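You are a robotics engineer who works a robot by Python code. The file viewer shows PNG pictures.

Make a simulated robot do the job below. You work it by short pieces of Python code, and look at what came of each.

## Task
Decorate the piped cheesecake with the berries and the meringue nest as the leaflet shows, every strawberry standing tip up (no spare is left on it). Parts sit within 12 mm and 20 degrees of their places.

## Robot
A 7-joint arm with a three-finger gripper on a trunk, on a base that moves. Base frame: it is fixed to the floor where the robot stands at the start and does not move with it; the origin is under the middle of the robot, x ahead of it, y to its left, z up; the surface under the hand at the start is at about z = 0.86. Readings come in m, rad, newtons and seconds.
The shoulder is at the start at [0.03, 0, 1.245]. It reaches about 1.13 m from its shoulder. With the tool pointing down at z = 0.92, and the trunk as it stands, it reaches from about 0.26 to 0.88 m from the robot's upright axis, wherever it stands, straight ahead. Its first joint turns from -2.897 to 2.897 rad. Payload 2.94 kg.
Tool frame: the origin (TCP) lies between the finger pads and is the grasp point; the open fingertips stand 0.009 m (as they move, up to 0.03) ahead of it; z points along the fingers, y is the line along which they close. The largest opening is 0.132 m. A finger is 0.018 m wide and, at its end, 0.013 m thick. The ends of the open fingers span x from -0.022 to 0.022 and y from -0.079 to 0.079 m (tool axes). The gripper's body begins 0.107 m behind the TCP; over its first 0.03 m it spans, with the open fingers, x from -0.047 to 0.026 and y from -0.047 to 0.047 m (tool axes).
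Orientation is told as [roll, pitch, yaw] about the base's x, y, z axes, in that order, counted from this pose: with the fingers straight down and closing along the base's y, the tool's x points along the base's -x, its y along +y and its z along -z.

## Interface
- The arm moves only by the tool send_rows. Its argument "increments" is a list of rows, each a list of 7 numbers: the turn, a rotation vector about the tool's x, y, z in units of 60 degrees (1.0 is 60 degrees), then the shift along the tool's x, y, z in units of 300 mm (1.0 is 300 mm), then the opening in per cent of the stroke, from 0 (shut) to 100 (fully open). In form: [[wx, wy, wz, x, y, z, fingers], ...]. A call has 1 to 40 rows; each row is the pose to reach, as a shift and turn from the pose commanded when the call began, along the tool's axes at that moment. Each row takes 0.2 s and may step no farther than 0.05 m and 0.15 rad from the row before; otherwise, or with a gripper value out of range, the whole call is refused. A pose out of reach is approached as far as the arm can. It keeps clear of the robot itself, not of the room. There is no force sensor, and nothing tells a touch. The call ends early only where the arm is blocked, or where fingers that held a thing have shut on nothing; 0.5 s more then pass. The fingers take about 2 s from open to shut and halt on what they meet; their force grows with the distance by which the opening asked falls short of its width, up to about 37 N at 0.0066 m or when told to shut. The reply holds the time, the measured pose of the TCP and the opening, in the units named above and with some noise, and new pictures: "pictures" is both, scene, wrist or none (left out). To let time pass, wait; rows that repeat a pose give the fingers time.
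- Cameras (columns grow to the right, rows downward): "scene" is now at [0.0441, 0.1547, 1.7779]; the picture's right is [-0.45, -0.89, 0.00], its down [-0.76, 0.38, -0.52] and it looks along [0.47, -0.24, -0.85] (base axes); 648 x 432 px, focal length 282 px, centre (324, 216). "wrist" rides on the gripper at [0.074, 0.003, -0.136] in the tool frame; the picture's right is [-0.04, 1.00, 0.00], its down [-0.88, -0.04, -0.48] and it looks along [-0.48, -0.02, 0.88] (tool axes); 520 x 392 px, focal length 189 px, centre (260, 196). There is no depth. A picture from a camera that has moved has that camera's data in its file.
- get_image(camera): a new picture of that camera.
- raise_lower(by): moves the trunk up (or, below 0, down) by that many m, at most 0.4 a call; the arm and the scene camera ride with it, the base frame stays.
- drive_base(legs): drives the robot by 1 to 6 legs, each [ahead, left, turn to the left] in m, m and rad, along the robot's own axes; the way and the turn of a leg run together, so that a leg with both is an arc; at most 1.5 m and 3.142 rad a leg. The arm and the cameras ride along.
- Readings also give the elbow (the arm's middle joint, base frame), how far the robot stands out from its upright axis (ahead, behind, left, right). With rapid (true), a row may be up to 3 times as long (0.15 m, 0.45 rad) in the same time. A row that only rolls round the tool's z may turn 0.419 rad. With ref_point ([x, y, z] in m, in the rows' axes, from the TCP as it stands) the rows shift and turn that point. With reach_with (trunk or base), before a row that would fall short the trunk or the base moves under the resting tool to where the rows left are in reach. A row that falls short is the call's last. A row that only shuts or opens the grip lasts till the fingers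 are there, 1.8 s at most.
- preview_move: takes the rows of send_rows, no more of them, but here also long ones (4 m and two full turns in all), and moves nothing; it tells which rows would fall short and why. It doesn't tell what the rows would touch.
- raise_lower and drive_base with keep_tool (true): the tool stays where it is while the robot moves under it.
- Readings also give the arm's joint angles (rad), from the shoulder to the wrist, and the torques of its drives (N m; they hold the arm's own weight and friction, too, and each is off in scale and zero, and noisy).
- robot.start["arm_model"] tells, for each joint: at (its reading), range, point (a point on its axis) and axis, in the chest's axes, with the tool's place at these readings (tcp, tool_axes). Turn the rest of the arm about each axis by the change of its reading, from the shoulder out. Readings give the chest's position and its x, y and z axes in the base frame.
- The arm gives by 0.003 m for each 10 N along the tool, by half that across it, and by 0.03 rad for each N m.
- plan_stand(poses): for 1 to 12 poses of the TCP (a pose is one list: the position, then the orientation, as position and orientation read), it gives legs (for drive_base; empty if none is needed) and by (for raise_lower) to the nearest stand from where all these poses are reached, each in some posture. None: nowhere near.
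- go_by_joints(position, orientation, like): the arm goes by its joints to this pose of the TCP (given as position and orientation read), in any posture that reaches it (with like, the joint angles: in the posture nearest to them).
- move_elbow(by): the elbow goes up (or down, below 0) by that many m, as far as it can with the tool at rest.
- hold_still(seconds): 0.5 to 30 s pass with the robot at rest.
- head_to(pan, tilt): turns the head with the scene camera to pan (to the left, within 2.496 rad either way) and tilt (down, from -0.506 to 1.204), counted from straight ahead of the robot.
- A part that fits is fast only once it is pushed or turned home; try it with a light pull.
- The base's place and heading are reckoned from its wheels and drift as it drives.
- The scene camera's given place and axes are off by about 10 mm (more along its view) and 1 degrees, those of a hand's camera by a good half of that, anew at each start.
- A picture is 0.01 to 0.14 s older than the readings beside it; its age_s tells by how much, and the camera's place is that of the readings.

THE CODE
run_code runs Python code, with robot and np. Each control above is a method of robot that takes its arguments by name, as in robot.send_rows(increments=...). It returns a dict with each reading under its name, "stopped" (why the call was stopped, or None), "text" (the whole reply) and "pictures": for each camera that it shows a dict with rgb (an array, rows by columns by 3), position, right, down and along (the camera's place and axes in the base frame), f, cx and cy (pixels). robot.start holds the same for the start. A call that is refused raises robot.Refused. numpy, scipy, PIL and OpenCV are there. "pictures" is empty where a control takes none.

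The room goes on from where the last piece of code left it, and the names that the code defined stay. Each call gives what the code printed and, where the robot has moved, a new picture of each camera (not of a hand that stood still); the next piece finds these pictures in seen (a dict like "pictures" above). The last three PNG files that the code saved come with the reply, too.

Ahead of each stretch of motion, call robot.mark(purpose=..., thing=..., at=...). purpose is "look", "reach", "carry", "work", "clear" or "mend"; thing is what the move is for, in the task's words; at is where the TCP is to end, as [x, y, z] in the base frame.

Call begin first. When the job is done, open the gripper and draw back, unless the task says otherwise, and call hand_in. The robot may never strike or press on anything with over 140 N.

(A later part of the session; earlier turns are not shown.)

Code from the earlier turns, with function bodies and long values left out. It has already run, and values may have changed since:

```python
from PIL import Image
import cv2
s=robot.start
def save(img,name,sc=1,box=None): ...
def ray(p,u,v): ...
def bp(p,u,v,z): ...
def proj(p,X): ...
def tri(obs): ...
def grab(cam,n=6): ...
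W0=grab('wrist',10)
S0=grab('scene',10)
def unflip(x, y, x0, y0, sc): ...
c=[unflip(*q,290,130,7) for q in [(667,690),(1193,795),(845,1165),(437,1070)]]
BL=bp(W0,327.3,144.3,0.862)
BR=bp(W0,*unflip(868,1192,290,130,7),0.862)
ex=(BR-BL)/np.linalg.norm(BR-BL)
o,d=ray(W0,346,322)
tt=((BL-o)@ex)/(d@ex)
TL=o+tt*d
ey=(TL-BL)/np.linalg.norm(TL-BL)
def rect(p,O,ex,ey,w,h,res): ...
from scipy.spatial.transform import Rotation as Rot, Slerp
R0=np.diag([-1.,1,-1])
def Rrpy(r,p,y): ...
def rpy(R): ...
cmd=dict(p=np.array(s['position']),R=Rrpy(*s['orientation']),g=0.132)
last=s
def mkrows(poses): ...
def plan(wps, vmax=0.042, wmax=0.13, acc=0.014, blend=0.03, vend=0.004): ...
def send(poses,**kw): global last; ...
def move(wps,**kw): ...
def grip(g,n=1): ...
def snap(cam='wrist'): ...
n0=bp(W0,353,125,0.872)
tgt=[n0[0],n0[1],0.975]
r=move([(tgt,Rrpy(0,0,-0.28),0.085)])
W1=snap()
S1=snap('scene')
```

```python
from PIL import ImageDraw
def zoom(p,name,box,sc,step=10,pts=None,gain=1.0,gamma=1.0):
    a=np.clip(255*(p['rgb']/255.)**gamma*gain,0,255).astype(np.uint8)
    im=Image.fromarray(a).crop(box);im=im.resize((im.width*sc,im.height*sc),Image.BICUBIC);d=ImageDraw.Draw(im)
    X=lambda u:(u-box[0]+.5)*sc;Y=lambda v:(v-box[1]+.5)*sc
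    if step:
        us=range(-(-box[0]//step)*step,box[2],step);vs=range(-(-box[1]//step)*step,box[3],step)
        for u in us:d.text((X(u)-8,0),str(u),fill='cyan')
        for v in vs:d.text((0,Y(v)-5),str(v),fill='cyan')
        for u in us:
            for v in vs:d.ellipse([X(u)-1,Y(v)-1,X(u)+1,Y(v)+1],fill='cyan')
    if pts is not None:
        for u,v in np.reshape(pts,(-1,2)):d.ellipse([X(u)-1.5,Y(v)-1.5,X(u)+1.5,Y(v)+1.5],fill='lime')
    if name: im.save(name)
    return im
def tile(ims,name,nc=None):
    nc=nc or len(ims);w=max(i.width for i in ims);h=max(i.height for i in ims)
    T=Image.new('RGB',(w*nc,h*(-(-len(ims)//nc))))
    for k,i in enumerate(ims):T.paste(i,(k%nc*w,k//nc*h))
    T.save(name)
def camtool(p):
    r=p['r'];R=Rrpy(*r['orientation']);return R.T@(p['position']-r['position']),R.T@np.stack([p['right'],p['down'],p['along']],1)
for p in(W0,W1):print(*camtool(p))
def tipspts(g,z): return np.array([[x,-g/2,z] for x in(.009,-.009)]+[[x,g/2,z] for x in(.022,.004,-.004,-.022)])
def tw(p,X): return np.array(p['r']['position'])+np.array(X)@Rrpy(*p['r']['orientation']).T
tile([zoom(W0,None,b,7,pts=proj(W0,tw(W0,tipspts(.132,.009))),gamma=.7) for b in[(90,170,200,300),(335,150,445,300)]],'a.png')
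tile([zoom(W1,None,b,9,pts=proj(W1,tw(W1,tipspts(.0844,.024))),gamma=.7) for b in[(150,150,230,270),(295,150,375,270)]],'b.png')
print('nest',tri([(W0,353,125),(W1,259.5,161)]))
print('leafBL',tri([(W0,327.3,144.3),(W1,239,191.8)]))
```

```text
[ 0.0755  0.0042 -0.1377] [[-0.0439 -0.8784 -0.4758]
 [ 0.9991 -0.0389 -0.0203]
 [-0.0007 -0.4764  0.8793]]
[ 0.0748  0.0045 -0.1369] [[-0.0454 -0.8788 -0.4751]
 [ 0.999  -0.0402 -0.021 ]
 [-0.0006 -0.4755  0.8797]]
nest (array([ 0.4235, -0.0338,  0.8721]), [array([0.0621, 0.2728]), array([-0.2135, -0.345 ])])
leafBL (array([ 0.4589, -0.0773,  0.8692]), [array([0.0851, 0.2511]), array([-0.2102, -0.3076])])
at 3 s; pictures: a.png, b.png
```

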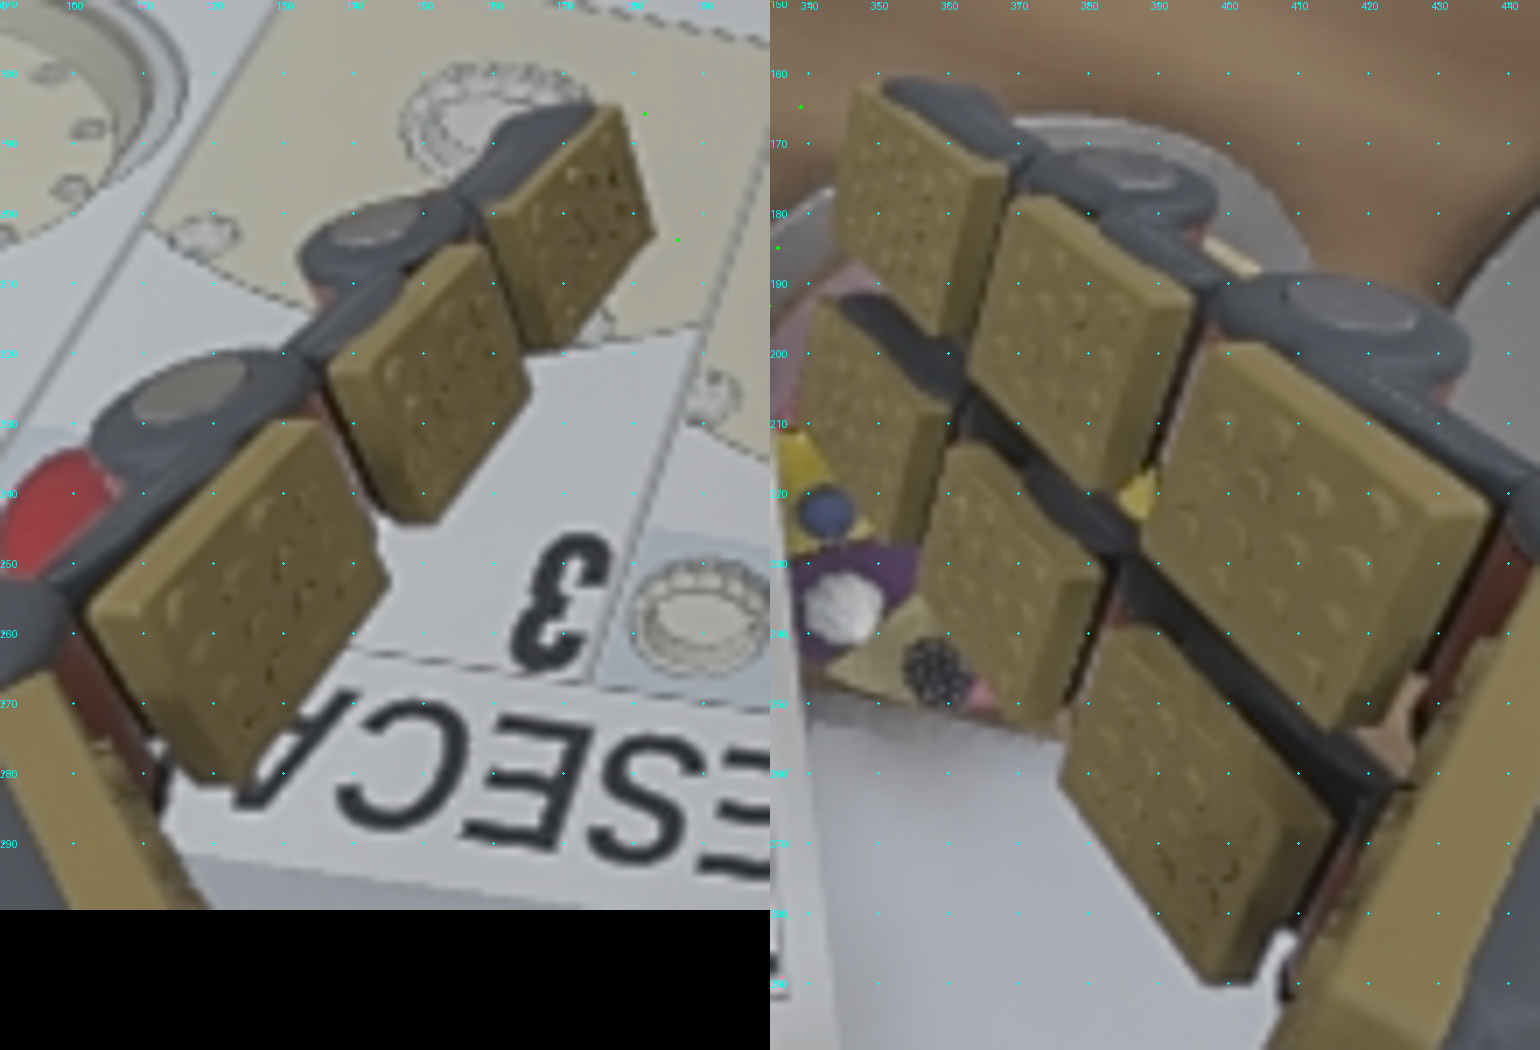

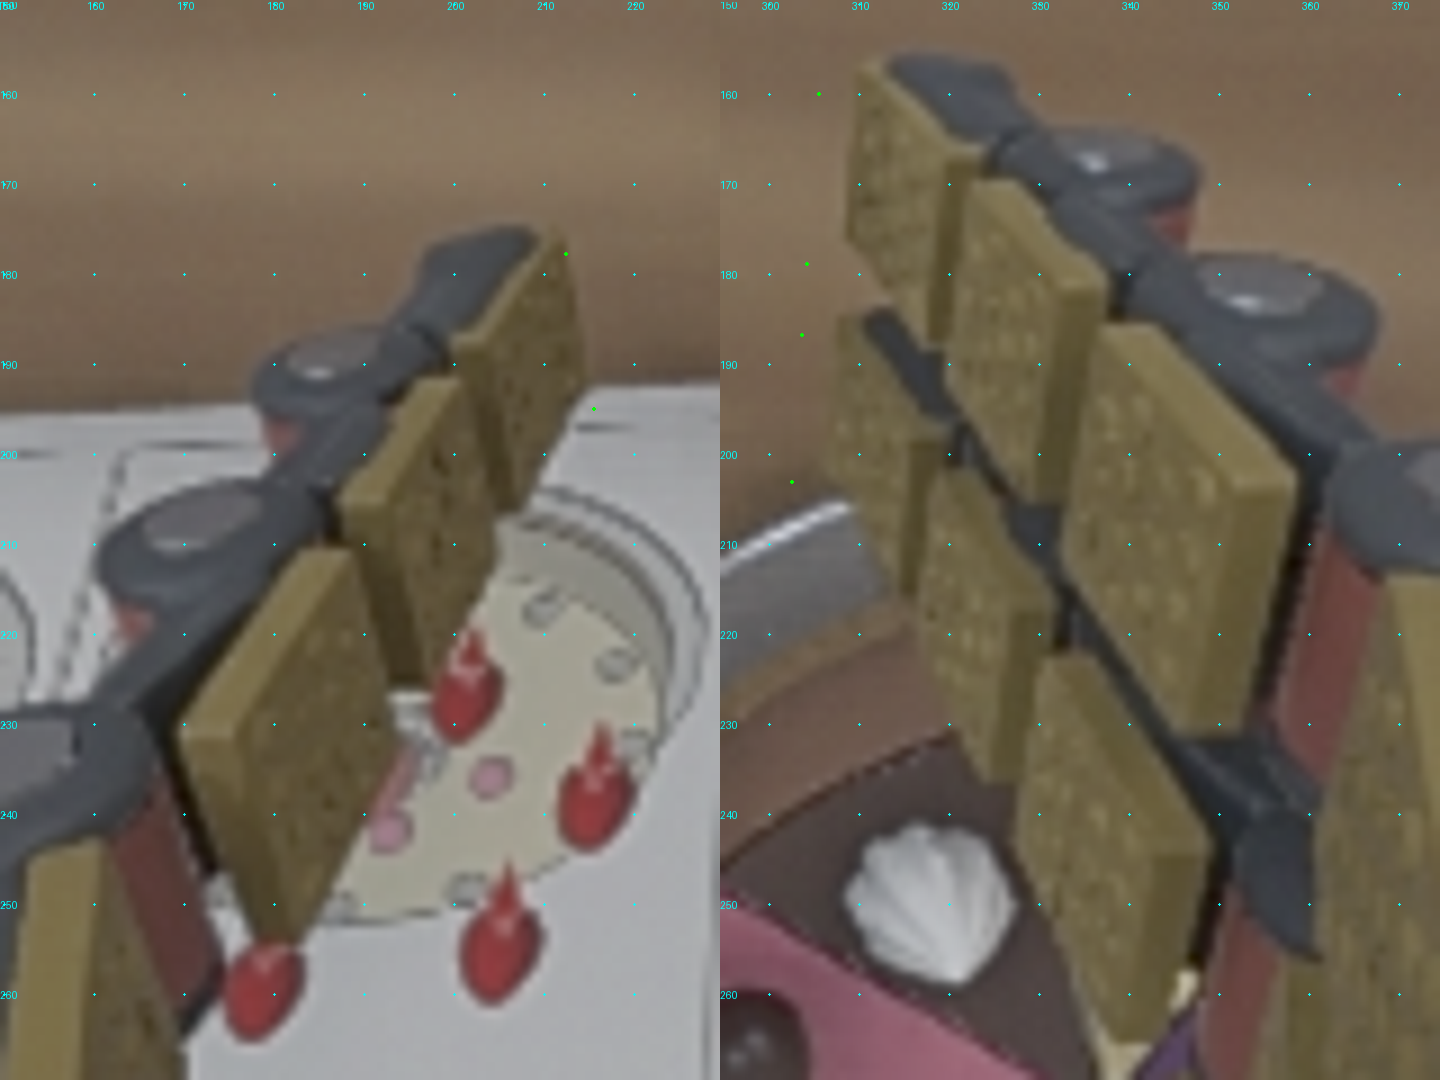

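```python
from scipy.optimize import least_squares
T0=[[(177.8,184.5),(183.3,203)],[(162.5,199.5),(169.5,219.5)],[(157.8,205),(165.5,225.5)],[(141.5,222.5),(151.5,244.3)],[(134.5,229.5),(145.2,252.5)],[(108.5,256.5),(123.5,281.7)]]
F0=[[(346.3,162),(343.2,182),(341,192),(338,209)],[(363.5,174.5),(358,197.5),(355.5,208.5),(351,227)],[(369.3,178.5),(362.7,201.7),(360,213.3),(355.2,233)],[(389.5,193.5),(380,220),(376.7,232),(370.5,253)],[(397.5,199),(387,226.5),(383,239.3),(375.7,261)],[(429.5,223),(414,253.5),(408,267),(397,290)]]
T1=[[(211.7,175),(215,192.5)],[(202.5,188),(207,206.5)],[(200.3,191.5),(205,211)],[(191.3,205.3),(197.3,226)],[(188,210.5),(194,232)],[(175.3,231.5),(183.5,254.5)]]
F1=[[(309.7,156.7),(308.3,176),(307.5,185),(306.3,201.5)],None,[(322.5,169.8),(319.3,191.5),(318,202),(316,221)],[(332.5,181.5),(328,205.5),(327,217),(324,236.5)],[(337,186),(332,210.5),(330.3,222.3),(327,243)],[(352.3,203.7),(346.5,231.3),(343.5,244.5),(338.5,265.5)]]
ct0,cR0=camtool(W1);cR0=Rot.from_matrix(cR0).as_matrix()
def pj(t,R,X,k1=0):
    d=(np.array(X)-t)@R;n=d[...,:2]/d[...,2:];n=n*(1+k1*(n**2).sum(-1,keepdims=True));return n*188.9+[259.5,195.5]
def fres(x,k1=0):
    t=ct0+x[:3];R=Rot.from_rotvec(x[3:6]).as_matrix()@cR0;zs=x[6:12];dz,w,c=x[12:15];out=[]
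    for T,F,g,d in((T0,F0,.132,0),(T1,F1,.085,dz)):
        for i in range(6):
            out+=list((pj(t,R,[[w,-g/2,zs[i]+d],[-w,-g/2,zs[i]+d]],k1)-T[i]).ravel())
            if F[i]:out+=list((pj(t,R,[[a,g/2,zs[i]+d] for a in(c+w,c-w,-c+w,-c-w)],k1)-F[i]).ravel())
    return np.array(out)
x0=np.r_[np.zeros(6),.009,-.015,-.02,-.04,-.045,-.07,.015,.009,.013]
for usek in(0,1):
    f=least_squares(lambda x:np.r_[fres(x,x[15]*usek),(x[6]-.009)*1e4,x[15]*.01],np.r_[x0,0])
    print(f.x,np.sqrt(np.mean(f.fun**2)));print(np.sqrt(np.diag(np.linalg.inv(f.jac.T@f.jac)))*.4)
    if not usek: xf=f.x.copy()
```

```text
[-0.0081 -0.0039  0.008  -0.008   0.0153 -0.0082  0.009  -0.0168 -0.0233
 -0.0428 -0.0492 -0.0684  0.016   0.0082  0.0125  0.    ] 0.6073575395870117
[ 0.0002  0.0002  0.0003  0.0013  0.0015  0.0011  0.      0.0003  0.0002
  0.0002  0.0002  0.0002  0.0001  0.      0.     40.    ]
[-0.0106 -0.0037  0.0083 -0.0066  0.0302 -0.0069  0.009  -0.0173 -0.024
 -0.044  -0.0505 -0.0705  0.0173  0.0081  0.0124 -0.0555] 0.5182351077010138
[0.0003 0.0002 0.0003 0.0013 0.0022 0.0011 0.     0.0003 0.0003 0.0003
 0.0003 0.0003 0.0002 0.     0.     0.0054]
at 3 s; pictures: none, as the robot has not moved
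```

```python
CAL=dict(t=ct0+xf[:3],R=Rot.from_rotvec(xf[3:6]).as_matrix()@cR0)
def cal(p,C=None):
    C=C or CAL;r=p['r'];R=Rrpy(*r['orientation']);q=dict(p);M=R@C['R']
    q.update(position=np.array(r['position'])+R@C['t'],right=M[:,0],down=M[:,1],along=M[:,2],cx=259.5,cy=195.5);return q
A0,A1=cal(W0),cal(W1)
tile([zoom(W0,None,(315,100,380,155),11,step=5,gamma=.7),zoom(W1,None,(225,135,290,200),11,step=5,gamma=.7)],'a.png')
print('nest',tri([(A0,353,125),(A1,259.5,161)]))
print('leafBL',tri([(A0,327.3,144.3),(A1,239,191.8)]))
print('blackb',tri([(A0,358.3,245.7),(A1,331.7,306.8)]))
print('blue',tri([(A0,342.5,222.5),(A1,295,286.3)]))
print('icon',tri([(A0,216,171.5),(A1,64.3,292.3)]))
```

```text
nest (array([ 0.4256, -0.0354,  0.8697]), [array([0.1183, 0.6133]), array([-0.478 , -0.7631])])
leafBL (array([ 0.461 , -0.0777,  0.865 ]), [array([0.1553, 0.5252]), array([-0.4366, -0.6254])])
blackb (array([0.6815, 0.0047, 0.9175]), [array([0.3346, 0.3239]), array([-0.4924, -0.4819])])
blue (array([ 0.6169, -0.0411,  0.9148]), [array([0.2903, 0.3433]), array([-0.436, -0.485])])
icon (array([ 0.473 , -0.2825,  0.9671]), [array([0.2458, 0.6801]), array([-0.6739, -0.7473])])
at 3 s; pictures: a.png
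```

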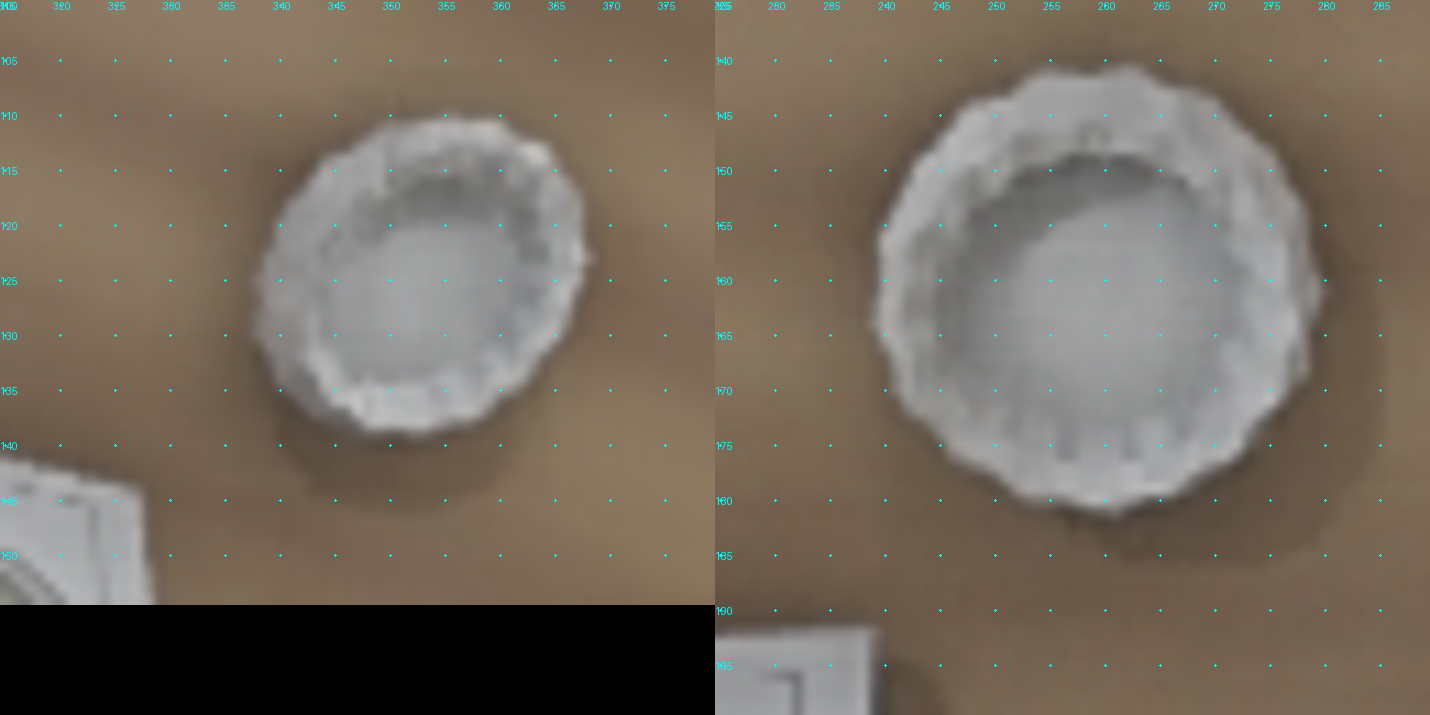

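```python
NOM=dict(t=np.mean([camtool(p)[0] for p in(W0,W1)],0),R=Rot.from_matrix([camtool(p)[1] for p in(W0,W1)]).mean().as_matrix())
def toolpose(p):
    M=Rot.from_matrix(np.stack([p['right'],p['down'],p['along']],1)).as_matrix();R=M@NOM['R'].T
    return p['position']-R@NOM['t'],R
def cal2(p,C=None):
    C=C or CAL;t,R=toolpose(p);q=dict(p);M=R@C['R']
    q.update(position=t+R@C['t'],right=M[:,0],down=M[:,1],along=M[:,2],cx=259.5,cy=195.5);return q
for cf in(cal,cal2):
    A0,A1=cf(W0),cf(W1)
    print('nest',tri([(A0,352.6,124.6),(A1,259.2,160.8)]))
    print('leafBL',tri([(A0,327.3,143.8),(A1,239.2,191.6)]))
cmd['p']=np.array(last['position'])
move([([0.4252,-0.0352,0.896],Rrpy(0,0,-0.28),0.07)],vmax=0.025,acc=0.01)
W2=snap();A2=cal(W2)
zoom(W2,'a.png',(190,130,330,240),9,gamma=.7,pts=proj(A2,[[0.4252+.025*np.cos(a),-0.0352+.025*np.sin(a),0.870] for a in np.arange(0,6.28,.3)]))
```

```text
nest (array([ 0.4252, -0.0358,  0.8689]), [array([0.1447, 0.7475]), array([-0.5835, -0.9284])])
leafBL (array([ 0.4605, -0.0775,  0.8646]), [array([0.219 , 0.7329]), array([-0.6127, -0.8711])])
nest (array([ 0.4251, -0.0358,  0.8692]), [array([0.159 , 0.8316]), array([-0.6508, -1.0364])])
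leafBL (array([ 0.4604, -0.0774,  0.8646]), [array([0.2284, 0.7713]), array([-0.6458, -0.9196])])
t 4.4 pos [0.4271, -0.0341, 0.8945] err mm [ 1.9  1.1 -1.5] rpy [-0.003, 0.0, -0.276] open 0.0697
at 5 s; pictures: scene, wrist, a.png
```

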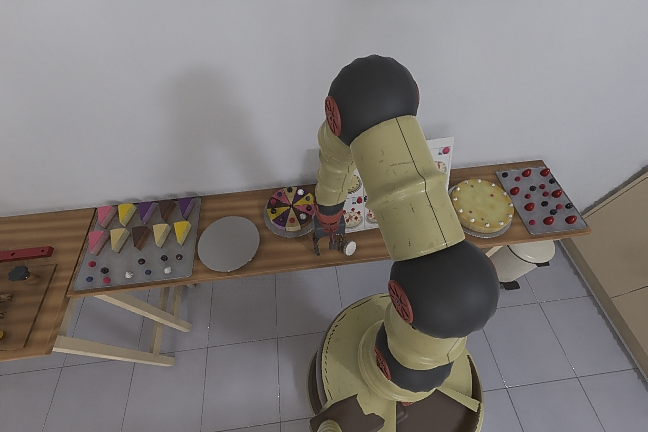

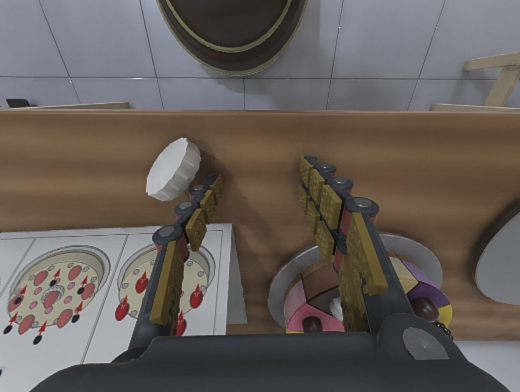

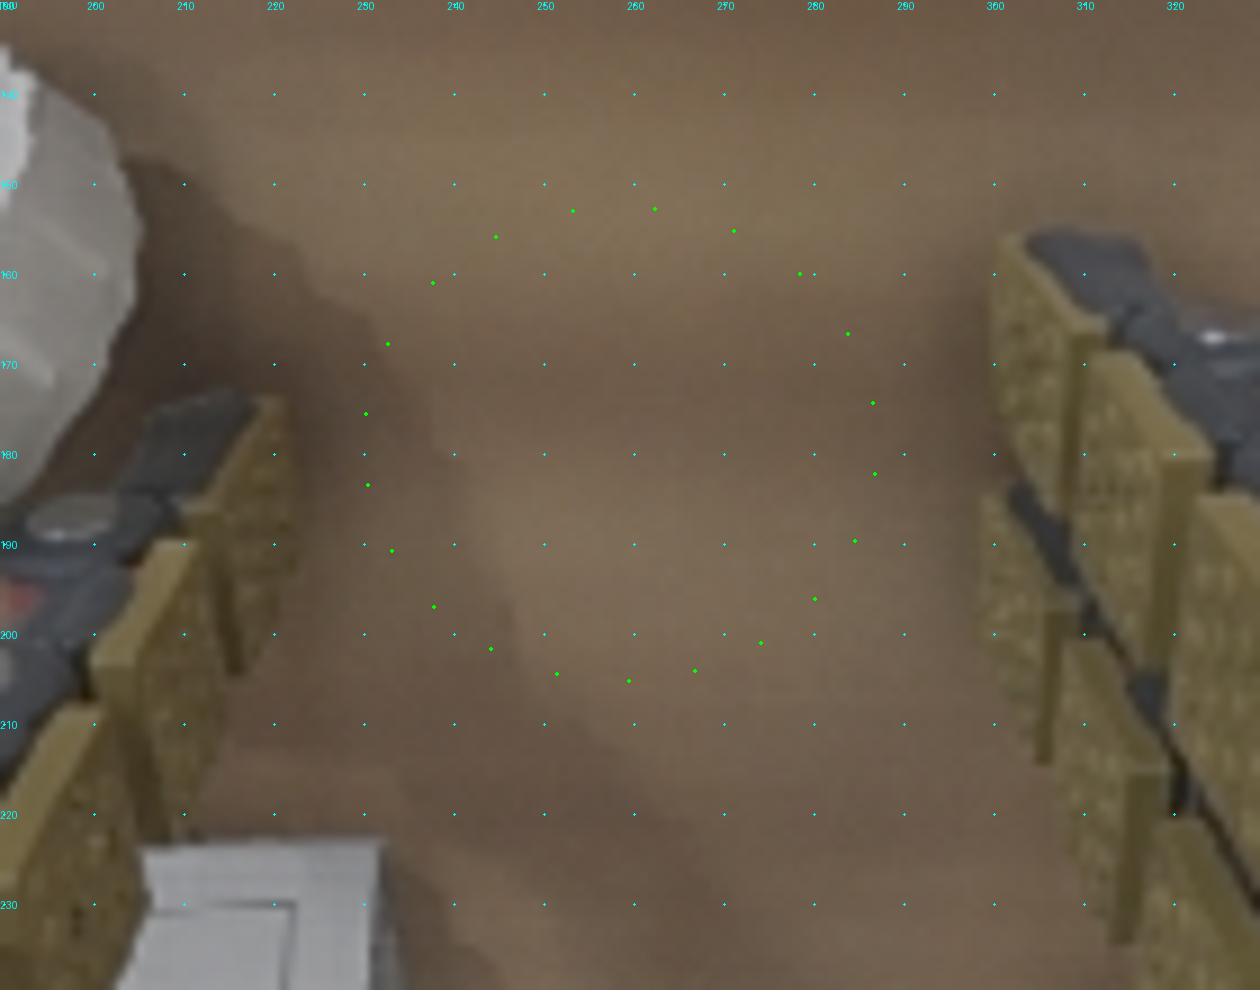

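```python
print(last['text'])
W3=snap();S3=snap('scene')
tile([zoom(p,None,(130,120,240,230),7,gamma=.7) for p in(W2,W3)],'a.png')
zoom(S3,'b.png',(290,200,400,280),12,gamma=.7)
save(W3['rgb'],'c.png',2)
for p in(W1,W2,seen['wrist'],W3):print(toolpose(p)[0],rpy(toolpose(p)[1]),p['age_s'])
```

```text
clock: 4.4
position: [0.4271, -0.0341, 0.8945]
orientation: [-0.003, 0.0, -0.276]
opening: 0.0697
joint angles: [0.086, 0.206, 0.764, 1.929, -0.012, 0.239, 0.202]
joint torques: [-0.07, -22.13, -16.17, -4.86, -0.28, -0.22, 0.22]
elbow: [0.2831, -0.0201, 1.5588]
joints allow a turn about the tool's z of: [2.793, -3.142]
trunk travel left (down, up): [-0.309, 0.231]
robot x, y, heading: [0.0016, -0.0022, -0.004]
stands out: [0.477, 0.27, 0.274, 0.27]
chest position: [0.0038, 0.0008, 1.2448]
chest axes: [[1.0, 0.0, -0.0041], [0.0, 1.0, -0.0007], [0.0041, 0.0007, 1.0]]
head pan, tilt: [-0.466, 1.018]
[ 0.4209 -0.0329  0.9775] [-0.002   0.0005 -0.2787] 0.085
[ 0.4264 -0.035   0.8947] [-0.0046  0.0021 -0.277 ] 0.099
[ 0.4264 -0.0351  0.8948] [-0.0041  0.002  -0.2773] 0.112
[ 0.4263 -0.0351  0.895 ] [-0.0036  0.0019 -0.2775] 0.112
at 5 s; pictures: a.png, b.png, c.png
```

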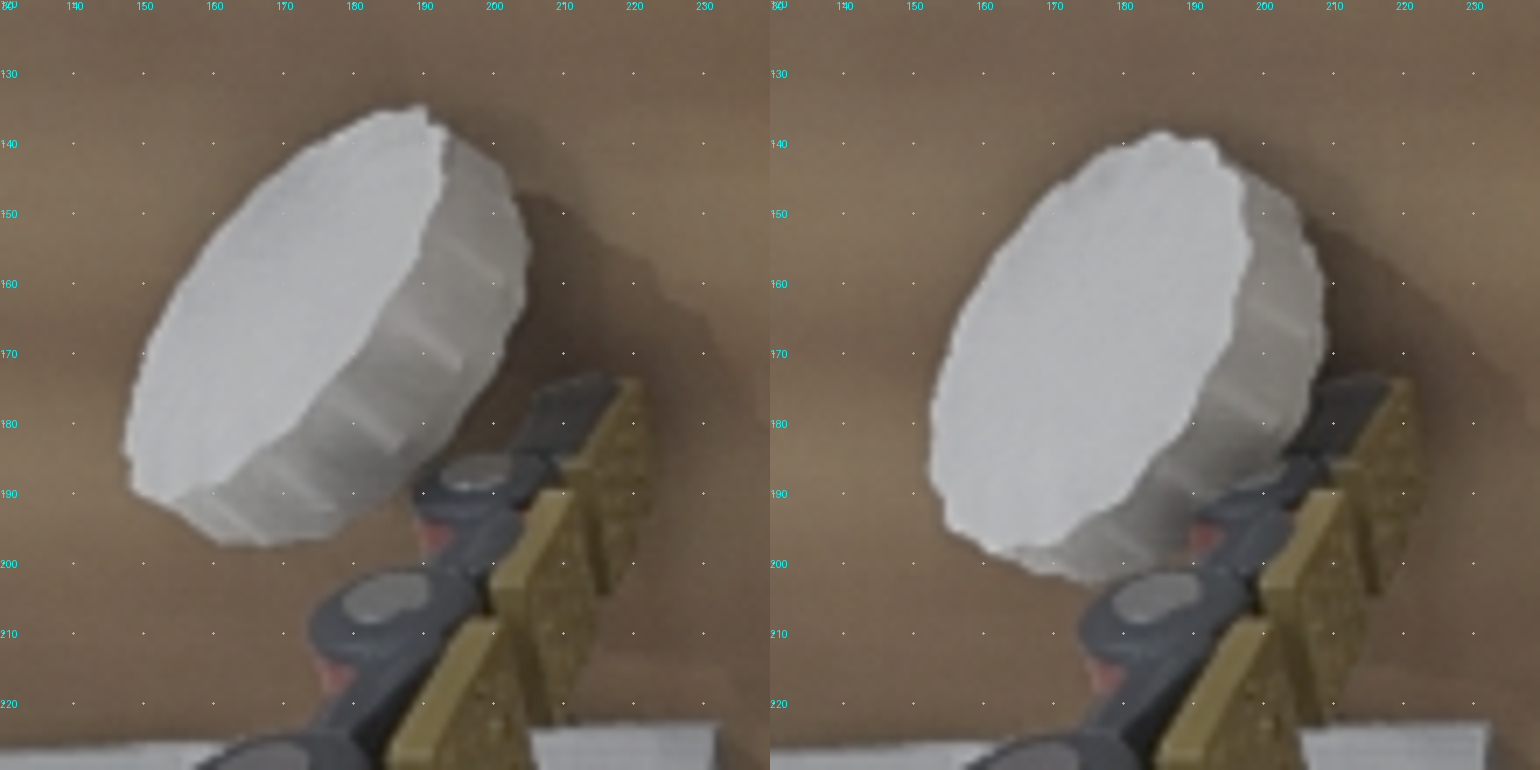

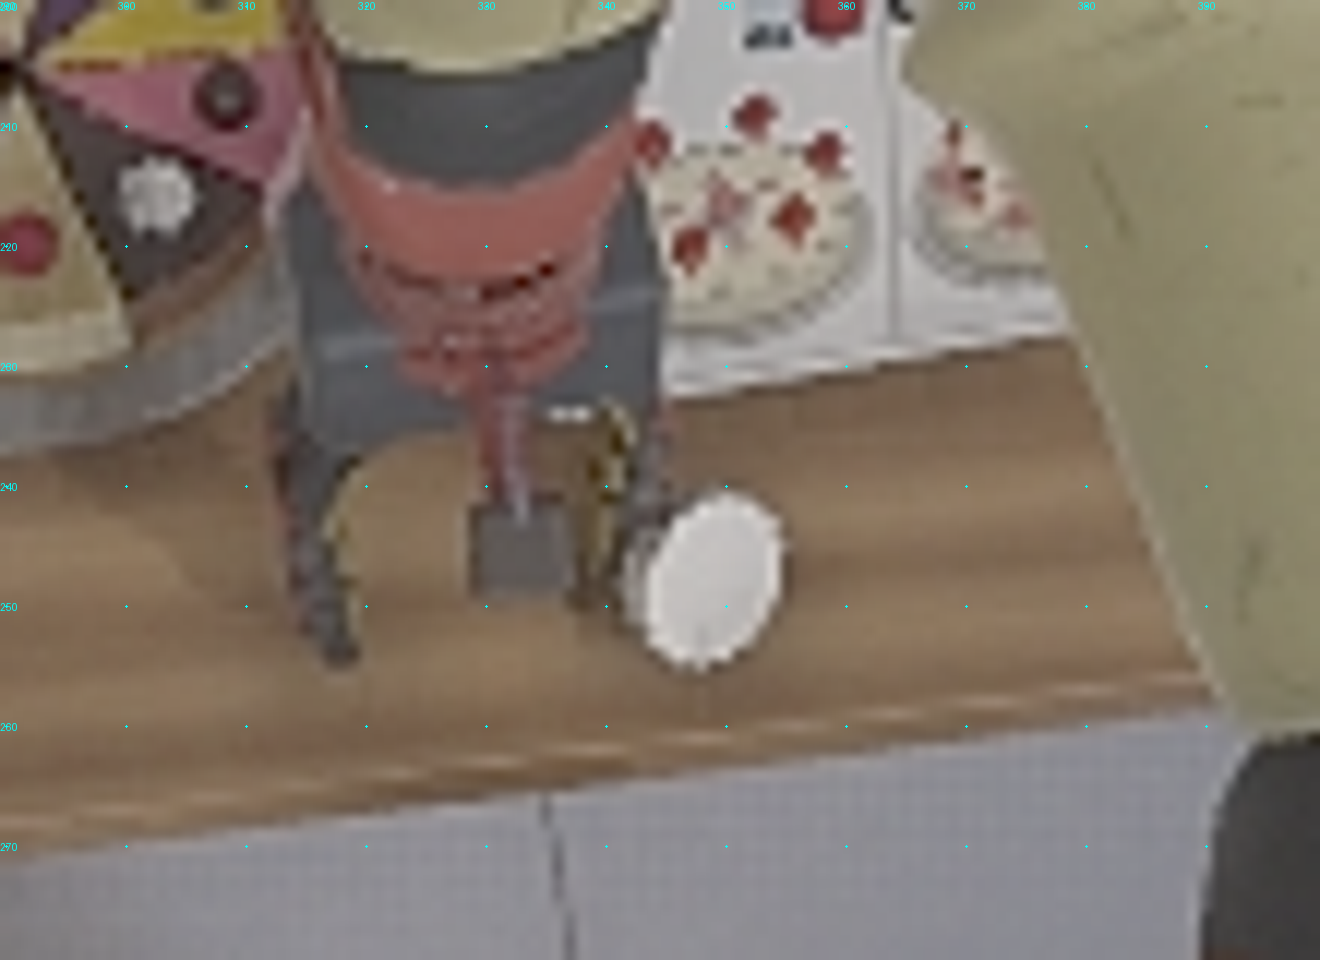

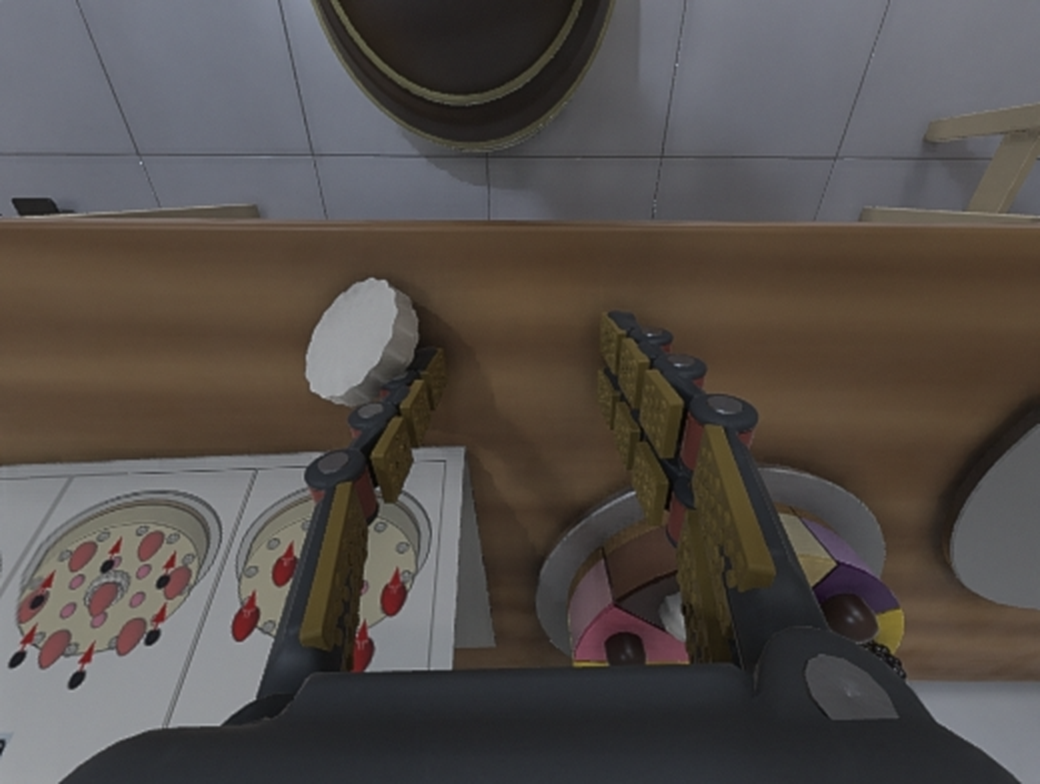

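```python
A3=cal2(W3);A2=cal2(W2);A1=cal2(W1);A0=cal2(W0)
print('leafBL',tri([(A0,327.3,143.8),(A1,239.2,191.6),(A3,232.2,222.6)]),tri([(A1,239.2,191.6),(A3,232.2,222.6)]))
ol=np.array([(186,138),(192,139.5),(197,146),(198,155),(196,165),(193,174),(189,182),(182,190),(174,195.5),(165,198),(160,198),(154,194),(152,186),(152.5,176),(155,167),(160,157),(167,148),(178,140.5)])
ol2=np.array([(205,150),(208,158),(208.7,167),(206.5,179),(201,186),(191,193),(185,200),(177,202.5)])
def circ(c,n,r,N=360):
    n=n/np.linalg.norm(n);a=np.cross(n,[0.01,0.02,1.]);a/=np.linalg.norm(a);b=np.cross(n,a);t=np.linspace(0,2*np.pi,N,endpoint=False)
    return c+r*(np.cos(t)[:,None]*a+np.sin(t)[:,None]*b)
def nn(az,el):return np.array([np.cos(el)*np.cos(az),np.cos(el)*np.sin(az),np.sin(el)])
def dist(pts,C):return np.min(np.linalg.norm(pts[:,None]-C[None],axis=2),1)
tp,tR=toolpose(W3)
for rad in(0.024,0.025):
    f=least_squares(lambda x:np.r_[dist(ol,proj(A3,circ(x[:3],nn(*x[3:5]),rad,2000))),dist(ol2,proj(A3,circ(x[:3]-x[5]*nn(*x[3:5]),nn(*x[3:5]),0.025,2000)))],[0.39,-0.09,0.89,-2.2,0.3,0.012])
    x=f.x;n=nn(*x[3:5]);C=circ(x[:3]-x[5]*n,n,.025)
    print(x,np.sqrt(np.mean(f.fun**2)),'tool c',tR.T@(x[:3]-tp),'tool n',tR.T@n,'low',C[C[:,2].argmin()],tR.T@(C[C[:,2].argmin()]-tp))
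print((circ(x[:3]-x[5]*n,n,.025,16)-tp)@tR)
print('edge',[(bp(A3,u,v,0.862)-tp)@tR for u,v in[(100,111.5),(260,112)]])
print('leaflet',[(bp(A3,u,v,0.864)-tp)@tR for u,v in[(232,222.6),(100,228)]])
# thumb knuckles on plane x=+0.009 (tool)
for uv in[(189,190),(198,188),(174,208),(186,206),(205,177),(215,173),(221,173.5)]:
    o,d=ray(A3,*uv);o=(o-tp)@tR;d=d@tR;print(uv,o+d*(0.009-o[0])/d[0])
```

```text
leafBL (array([ 0.4607, -0.0772,  0.8654]), [array([0.4323, 1.0247]), array([-0.4759, -0.5181]), array([-0.7319, -0.9525])]) (array([ 0.4611, -0.0764,  0.8669]), [array([0.0421, 0.0097]), array([-0.059 , -0.0126])])
[ 0.3876 -0.0845  0.897  -2.2526 -0.163   0.0171] 3.716350950467151 tool c [ 0.0237 -0.0581 -0.0017] tool n [ 0.3879 -0.9066  0.1662] low [ 0.4009 -0.0684  0.8751] [ 0.0153 -0.0389  0.0201]
[ 0.3704 -0.0298  1.0001 -2.2552  0.2221  0.0007] 5.48071119481625 tool c [ 0.0554 -0.0106 -0.1049] tool n [ 0.3864 -0.8966 -0.2164] low [ 0.3675 -0.0336  0.9755] [ 0.0571 -0.0149 -0.0803]
[[ 0.0781 -0.     -0.1046]
 [ 0.0771 -0.0027 -0.0953]
 [ 0.0728 -0.0065 -0.0874]
 [ 0.0658 -0.0108 -0.0822]
 [ 0.0571 -0.0149 -0.0803]
 [ 0.0482 -0.0183 -0.0822]
 [ 0.0403 -0.0204 -0.0876]
 [ 0.0346 -0.021  -0.0955]
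 [ 0.0321 -0.0198 -0.1049]
 [ 0.0331 -0.0171 -0.1142]
 [ 0.0374 -0.0133 -0.1221]
 [ 0.0444 -0.0091 -0.1273]
 [ 0.0531 -0.0049 -0.1292]
 [ 0.062  -0.0015 -0.1272]
 [ 0.0699  0.0006 -0.1219]
 [ 0.0755  0.0011 -0.114 ]]
edge [array([ 0.0613, -0.1232,  0.0336]), array([0.0562, 0.0019, 0.0331])]
leaflet [array([-0.0469, -0.0307,  0.0311]), array([-0.0482, -0.1689,  0.0316])]
(189, 190) [ 0.009  -0.0516 -0.0055]
(198, 188) [ 0.009  -0.0459 -0.0026]
(174, 208) [ 0.009  -0.0526 -0.0304]
(186, 206) [ 0.009  -0.046  -0.0285]
(205, 177) [ 0.009  -0.0461  0.0191]
(215, 173) [ 0.009  -0.0394  0.0278]
(221, 173.5) [ 0.009  -0.0338  0.026 ]
at 5 s; pictures: none, as the robot has not moved
```

```python
def radres(p,pts,c,n,r):
    out=[]
    for u,v in pts:
        o,d=ray(p,u,v);X=o+d*((c-o)@n)/(d@n);out.append(np.linalg.norm(X-c)-r)
    return np.array(out)*1000
sol=[]
for az in(-2.6,-2,-1.5,1):
  for el in(0.3,0.7,1.1):
    f=least_squares(lambda x:np.r_[radres(A3,ol,x[:3],nn(*x[3:5]),.0248),radres(A3,ol2,x[:3]-x[5]*nn(*x[3:5]),nn(*x[3:5]),0.025)],[0.39,-0.09,0.89,az,el,0.012],x_scale=[.01,.01,.01,1,1,.01])
    sol.append((np.sqrt(np.mean(f.fun**2)),f.x))
sol.sort(key=lambda a:a[0])
for e,x in sol:print(round(e,2),x)
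x=sol[0][1];n=nn(*x[3:5]);C=circ(x[:3]-x[5]*n,n,.025,16);Cb=circ(x[:3],n,.0248,16)
print('tool c',tR.T@(x[:3]-tp),'tool n',tR.T@n);print(np.c_[(C-tp)@tR,(Cb-tp)@tR])
off=np.array([329,247])-proj(S3,[0.4252,-0.0355,0.87]);print(off)
tile([zoom(W3,None,(130,120,240,230),7,gamma=.7,pts=proj(A3,np.r_[C,Cb])),zoom(S3,None,(325,225,370,270),17,gamma=.7,pts=proj(S3,np.r_[C,Cb])+off)],'a.png')
```

```text
0.01 [ 0.353  -0.0337  1.0097  0.2093 -0.7419  0.0002]
0.01 [ 0.353  -0.0337  1.0097 -2.9323  0.7419 -0.0002]
0.04 [ 0.385  -0.0209  1.0337 -1.932   0.3295  0.0001]
0.75 [ 0.3871 -0.0915  0.887  -2.8436  0.6252  0.0103]
0.75 [ 0.3871 -0.0915  0.887  -2.8436  0.6252  0.0103]
0.75 [ 0.3871 -0.0915  0.887  -2.8436  0.6252  0.0103]
0.75 [ 0.3871 -0.0915  0.887  -2.8436  0.6252  0.0103]
0.75 [ 0.3871 -0.0915  0.887  -2.8436  0.6252  0.0103]
0.75 [ 0.3871 -0.0915  0.887  -2.8436  0.6252  0.0103]
1.52 [ 0.3909 -0.0926  0.8809  0.8987  0.3705 -0.0114]
1.52 [ 0.3909 -0.0926  0.8809  0.8987  0.3705 -0.0114]
4.45 [ 0.3899 -0.0911  0.8849  0.9453  0.4267 -0.0346]
tool c [ 0.0711 -0.0191 -0.1144] tool n [-0.6528  0.3472  0.6732]
[[ 0.0592 -0.0411 -0.1149  0.0591 -0.0408 -0.1148]
 [ 0.0657 -0.0426 -0.1078  0.0656 -0.0423 -0.1078]
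 [ 0.073  -0.0406 -0.1018  0.0729 -0.0403 -0.1017]
 [ 0.0801 -0.0353 -0.0976  0.0799 -0.0351 -0.0976]
 [ 0.0858 -0.0275 -0.0961  0.0856 -0.0274 -0.0961]
 [ 0.0893 -0.0185 -0.0973  0.089  -0.0184 -0.0973]
 [ 0.09   -0.0096 -0.1012  0.0898 -0.0096 -0.1012]
 [ 0.0879 -0.0021 -0.1071  0.0876 -0.0022 -0.1071]
 [ 0.0832  0.0028 -0.1142  0.083   0.0026 -0.1141]
 [ 0.0767  0.0043 -0.1213  0.0765  0.0042 -0.1211]
 [ 0.0694  0.0022 -0.1274  0.0693  0.0021 -0.1271]
 [ 0.0623 -0.0031 -0.1315  0.0622 -0.0031 -0.1312]
 [ 0.0566 -0.0108 -0.133   0.0566 -0.0108 -0.1328]
 [ 0.0531 -0.0198 -0.1318  0.0531 -0.0197 -0.1315]
 [ 0.0523 -0.0287 -0.1279  0.0524 -0.0286 -0.1277]
 [ 0.0545 -0.0362 -0.122   0.0545 -0.036  -0.1218]]
[ 5.3701 -0.5146]
at 5 s; pictures: a.png
```

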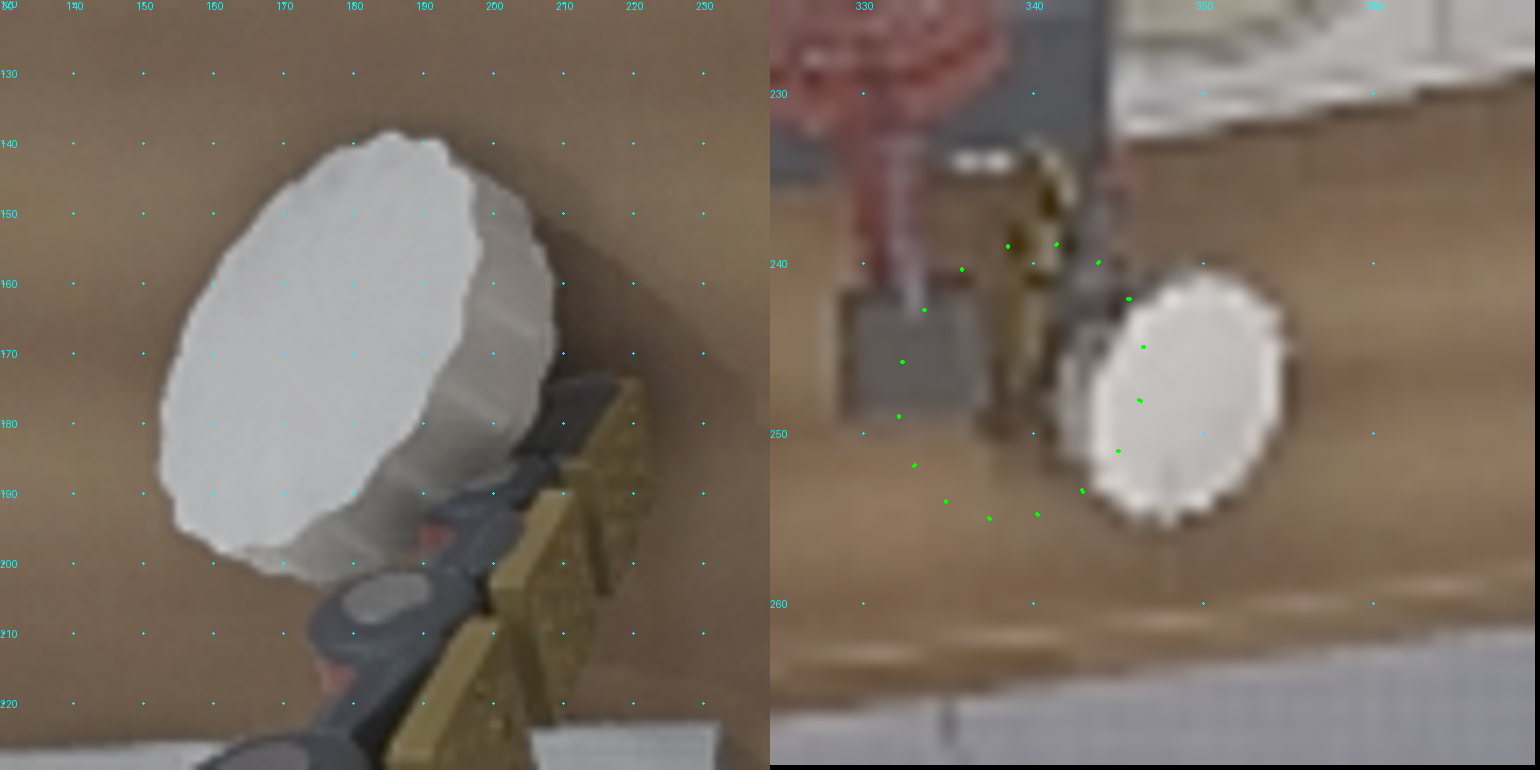

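```python
x=sol[3][1];n=nn(*x[3:5]);C=circ(x[:3]-x[5]*n,n,.025,16);Cb=circ(x[:3],n,.0248,16)
print('tool c',tR.T@(x[:3]-tp),'tool n',tR.T@n);print(np.c_[(C-tp)@tR,(Cb-tp)@tR])
W3b=snap();S3b=snap('scene')
tile([zoom(W3b,None,(130,120,240,230),7,gamma=.7,pts=proj(A3,np.r_[C,Cb])),zoom(S3b,None,(325,225,370,270),17,gamma=.7,pts=proj(S3,np.r_[C,Cb])+off)],'a.png')
```

```text
tool c [ 0.0222 -0.0649  0.0083] tool n [ 0.6813 -0.4434 -0.5825]
[[ 0.0291 -0.0395  0.0146  0.036  -0.0442  0.0086]
 [ 0.0326 -0.0443  0.0224  0.0395 -0.049   0.0163]
 [ 0.0335 -0.0515  0.0289  0.0403 -0.0561  0.0228]
 [ 0.0316 -0.06    0.0332  0.0385 -0.0646  0.027 ]
 [ 0.0272 -0.0686  0.0346  0.0341 -0.0731  0.0284]
 [ 0.021  -0.076   0.0329  0.028  -0.0804  0.0268]
 [ 0.0139 -0.0809  0.0284  0.0209 -0.0853  0.0223]
 [ 0.007  -0.0827  0.0217  0.0141 -0.0871  0.0157]
 [ 0.0014 -0.0811  0.0139  0.0085 -0.0855  0.0079]
 [-0.0021 -0.0764  0.0062  0.005  -0.0808  0.0002]
 [-0.003  -0.0692 -0.0004  0.0041 -0.0737 -0.0062]
 [-0.0011 -0.0606 -0.0047  0.006  -0.0652 -0.0105]
 [ 0.0033 -0.052  -0.0061  0.0104 -0.0566 -0.0119]
 [ 0.0095 -0.0447 -0.0044  0.0165 -0.0494 -0.0102]
 [ 0.0166 -0.0397  0.0001  0.0236 -0.0445 -0.0057]
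 [ 0.0235 -0.0379  0.0068  0.0304 -0.0427  0.0009]]
at 5 s; pictures: a.png
```

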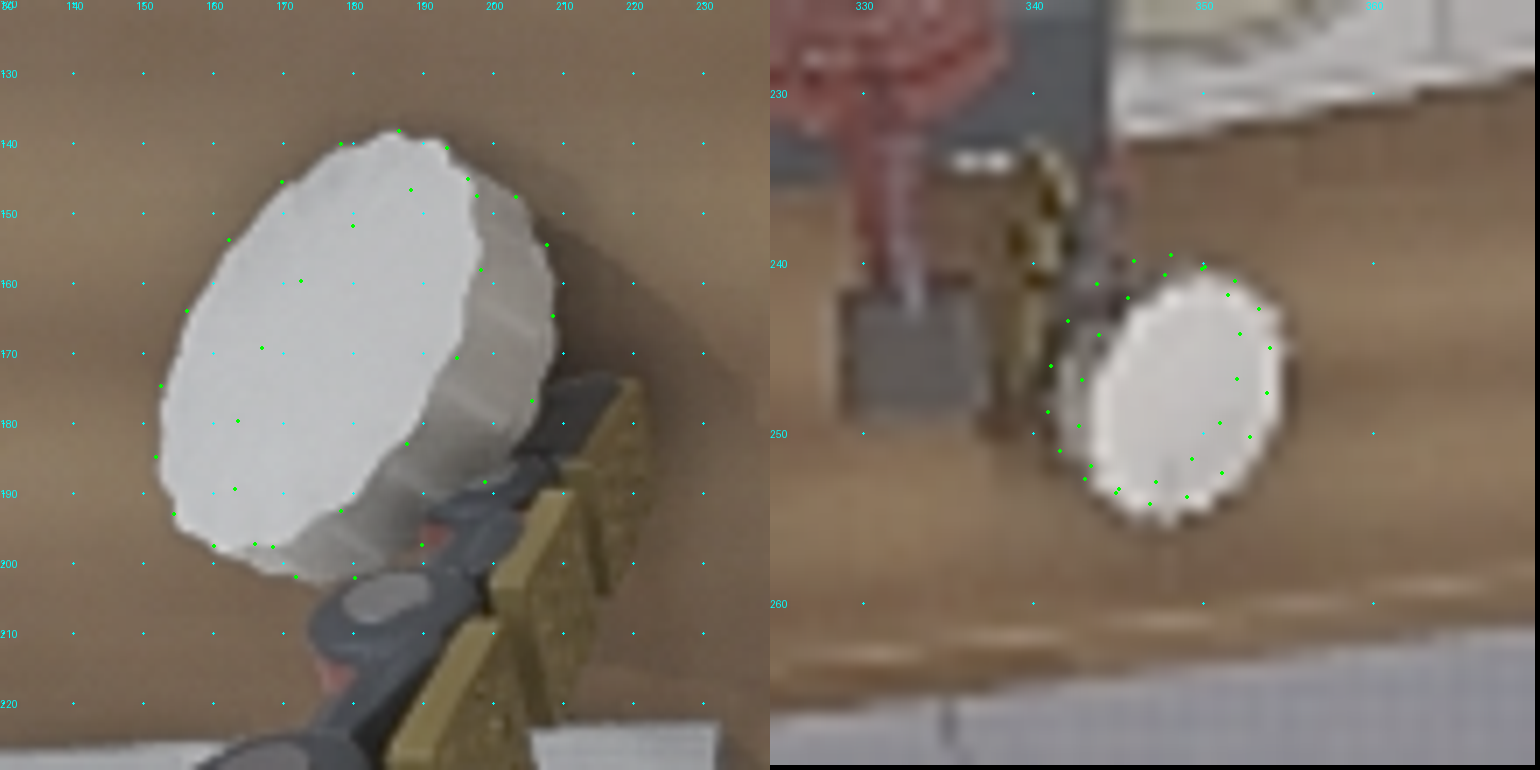

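```python
p0=cmd['p'].copy();R=cmd['R']
p1=p0+R@np.array([-0.017,0.024,-0.001]);p2=p1+np.array([-0.004,0.003,0.06])
robot.mark(purpose='mend',thing='meringue nest',at=[float(a) for a in p2])
move([(p1,None,None)],vmax=0.005,acc=0.003,vend=0.003)
W4=snap();S4=snap('scene')
zoom(W4,'a.png',(120,100,280,240),7,gamma=.7)
zoom(S4,'b.png',(435,150,600,250),9,gamma=.8)
```

```text
t 6.7 pos [0.4511, -0.0166, 0.8967] err mm [ 2.9  0.2 -0.3] rpy [-0.003, 0.0, -0.276] open 0.0697
at 7 s; pictures: scene, wrist, a.png, b.png
```

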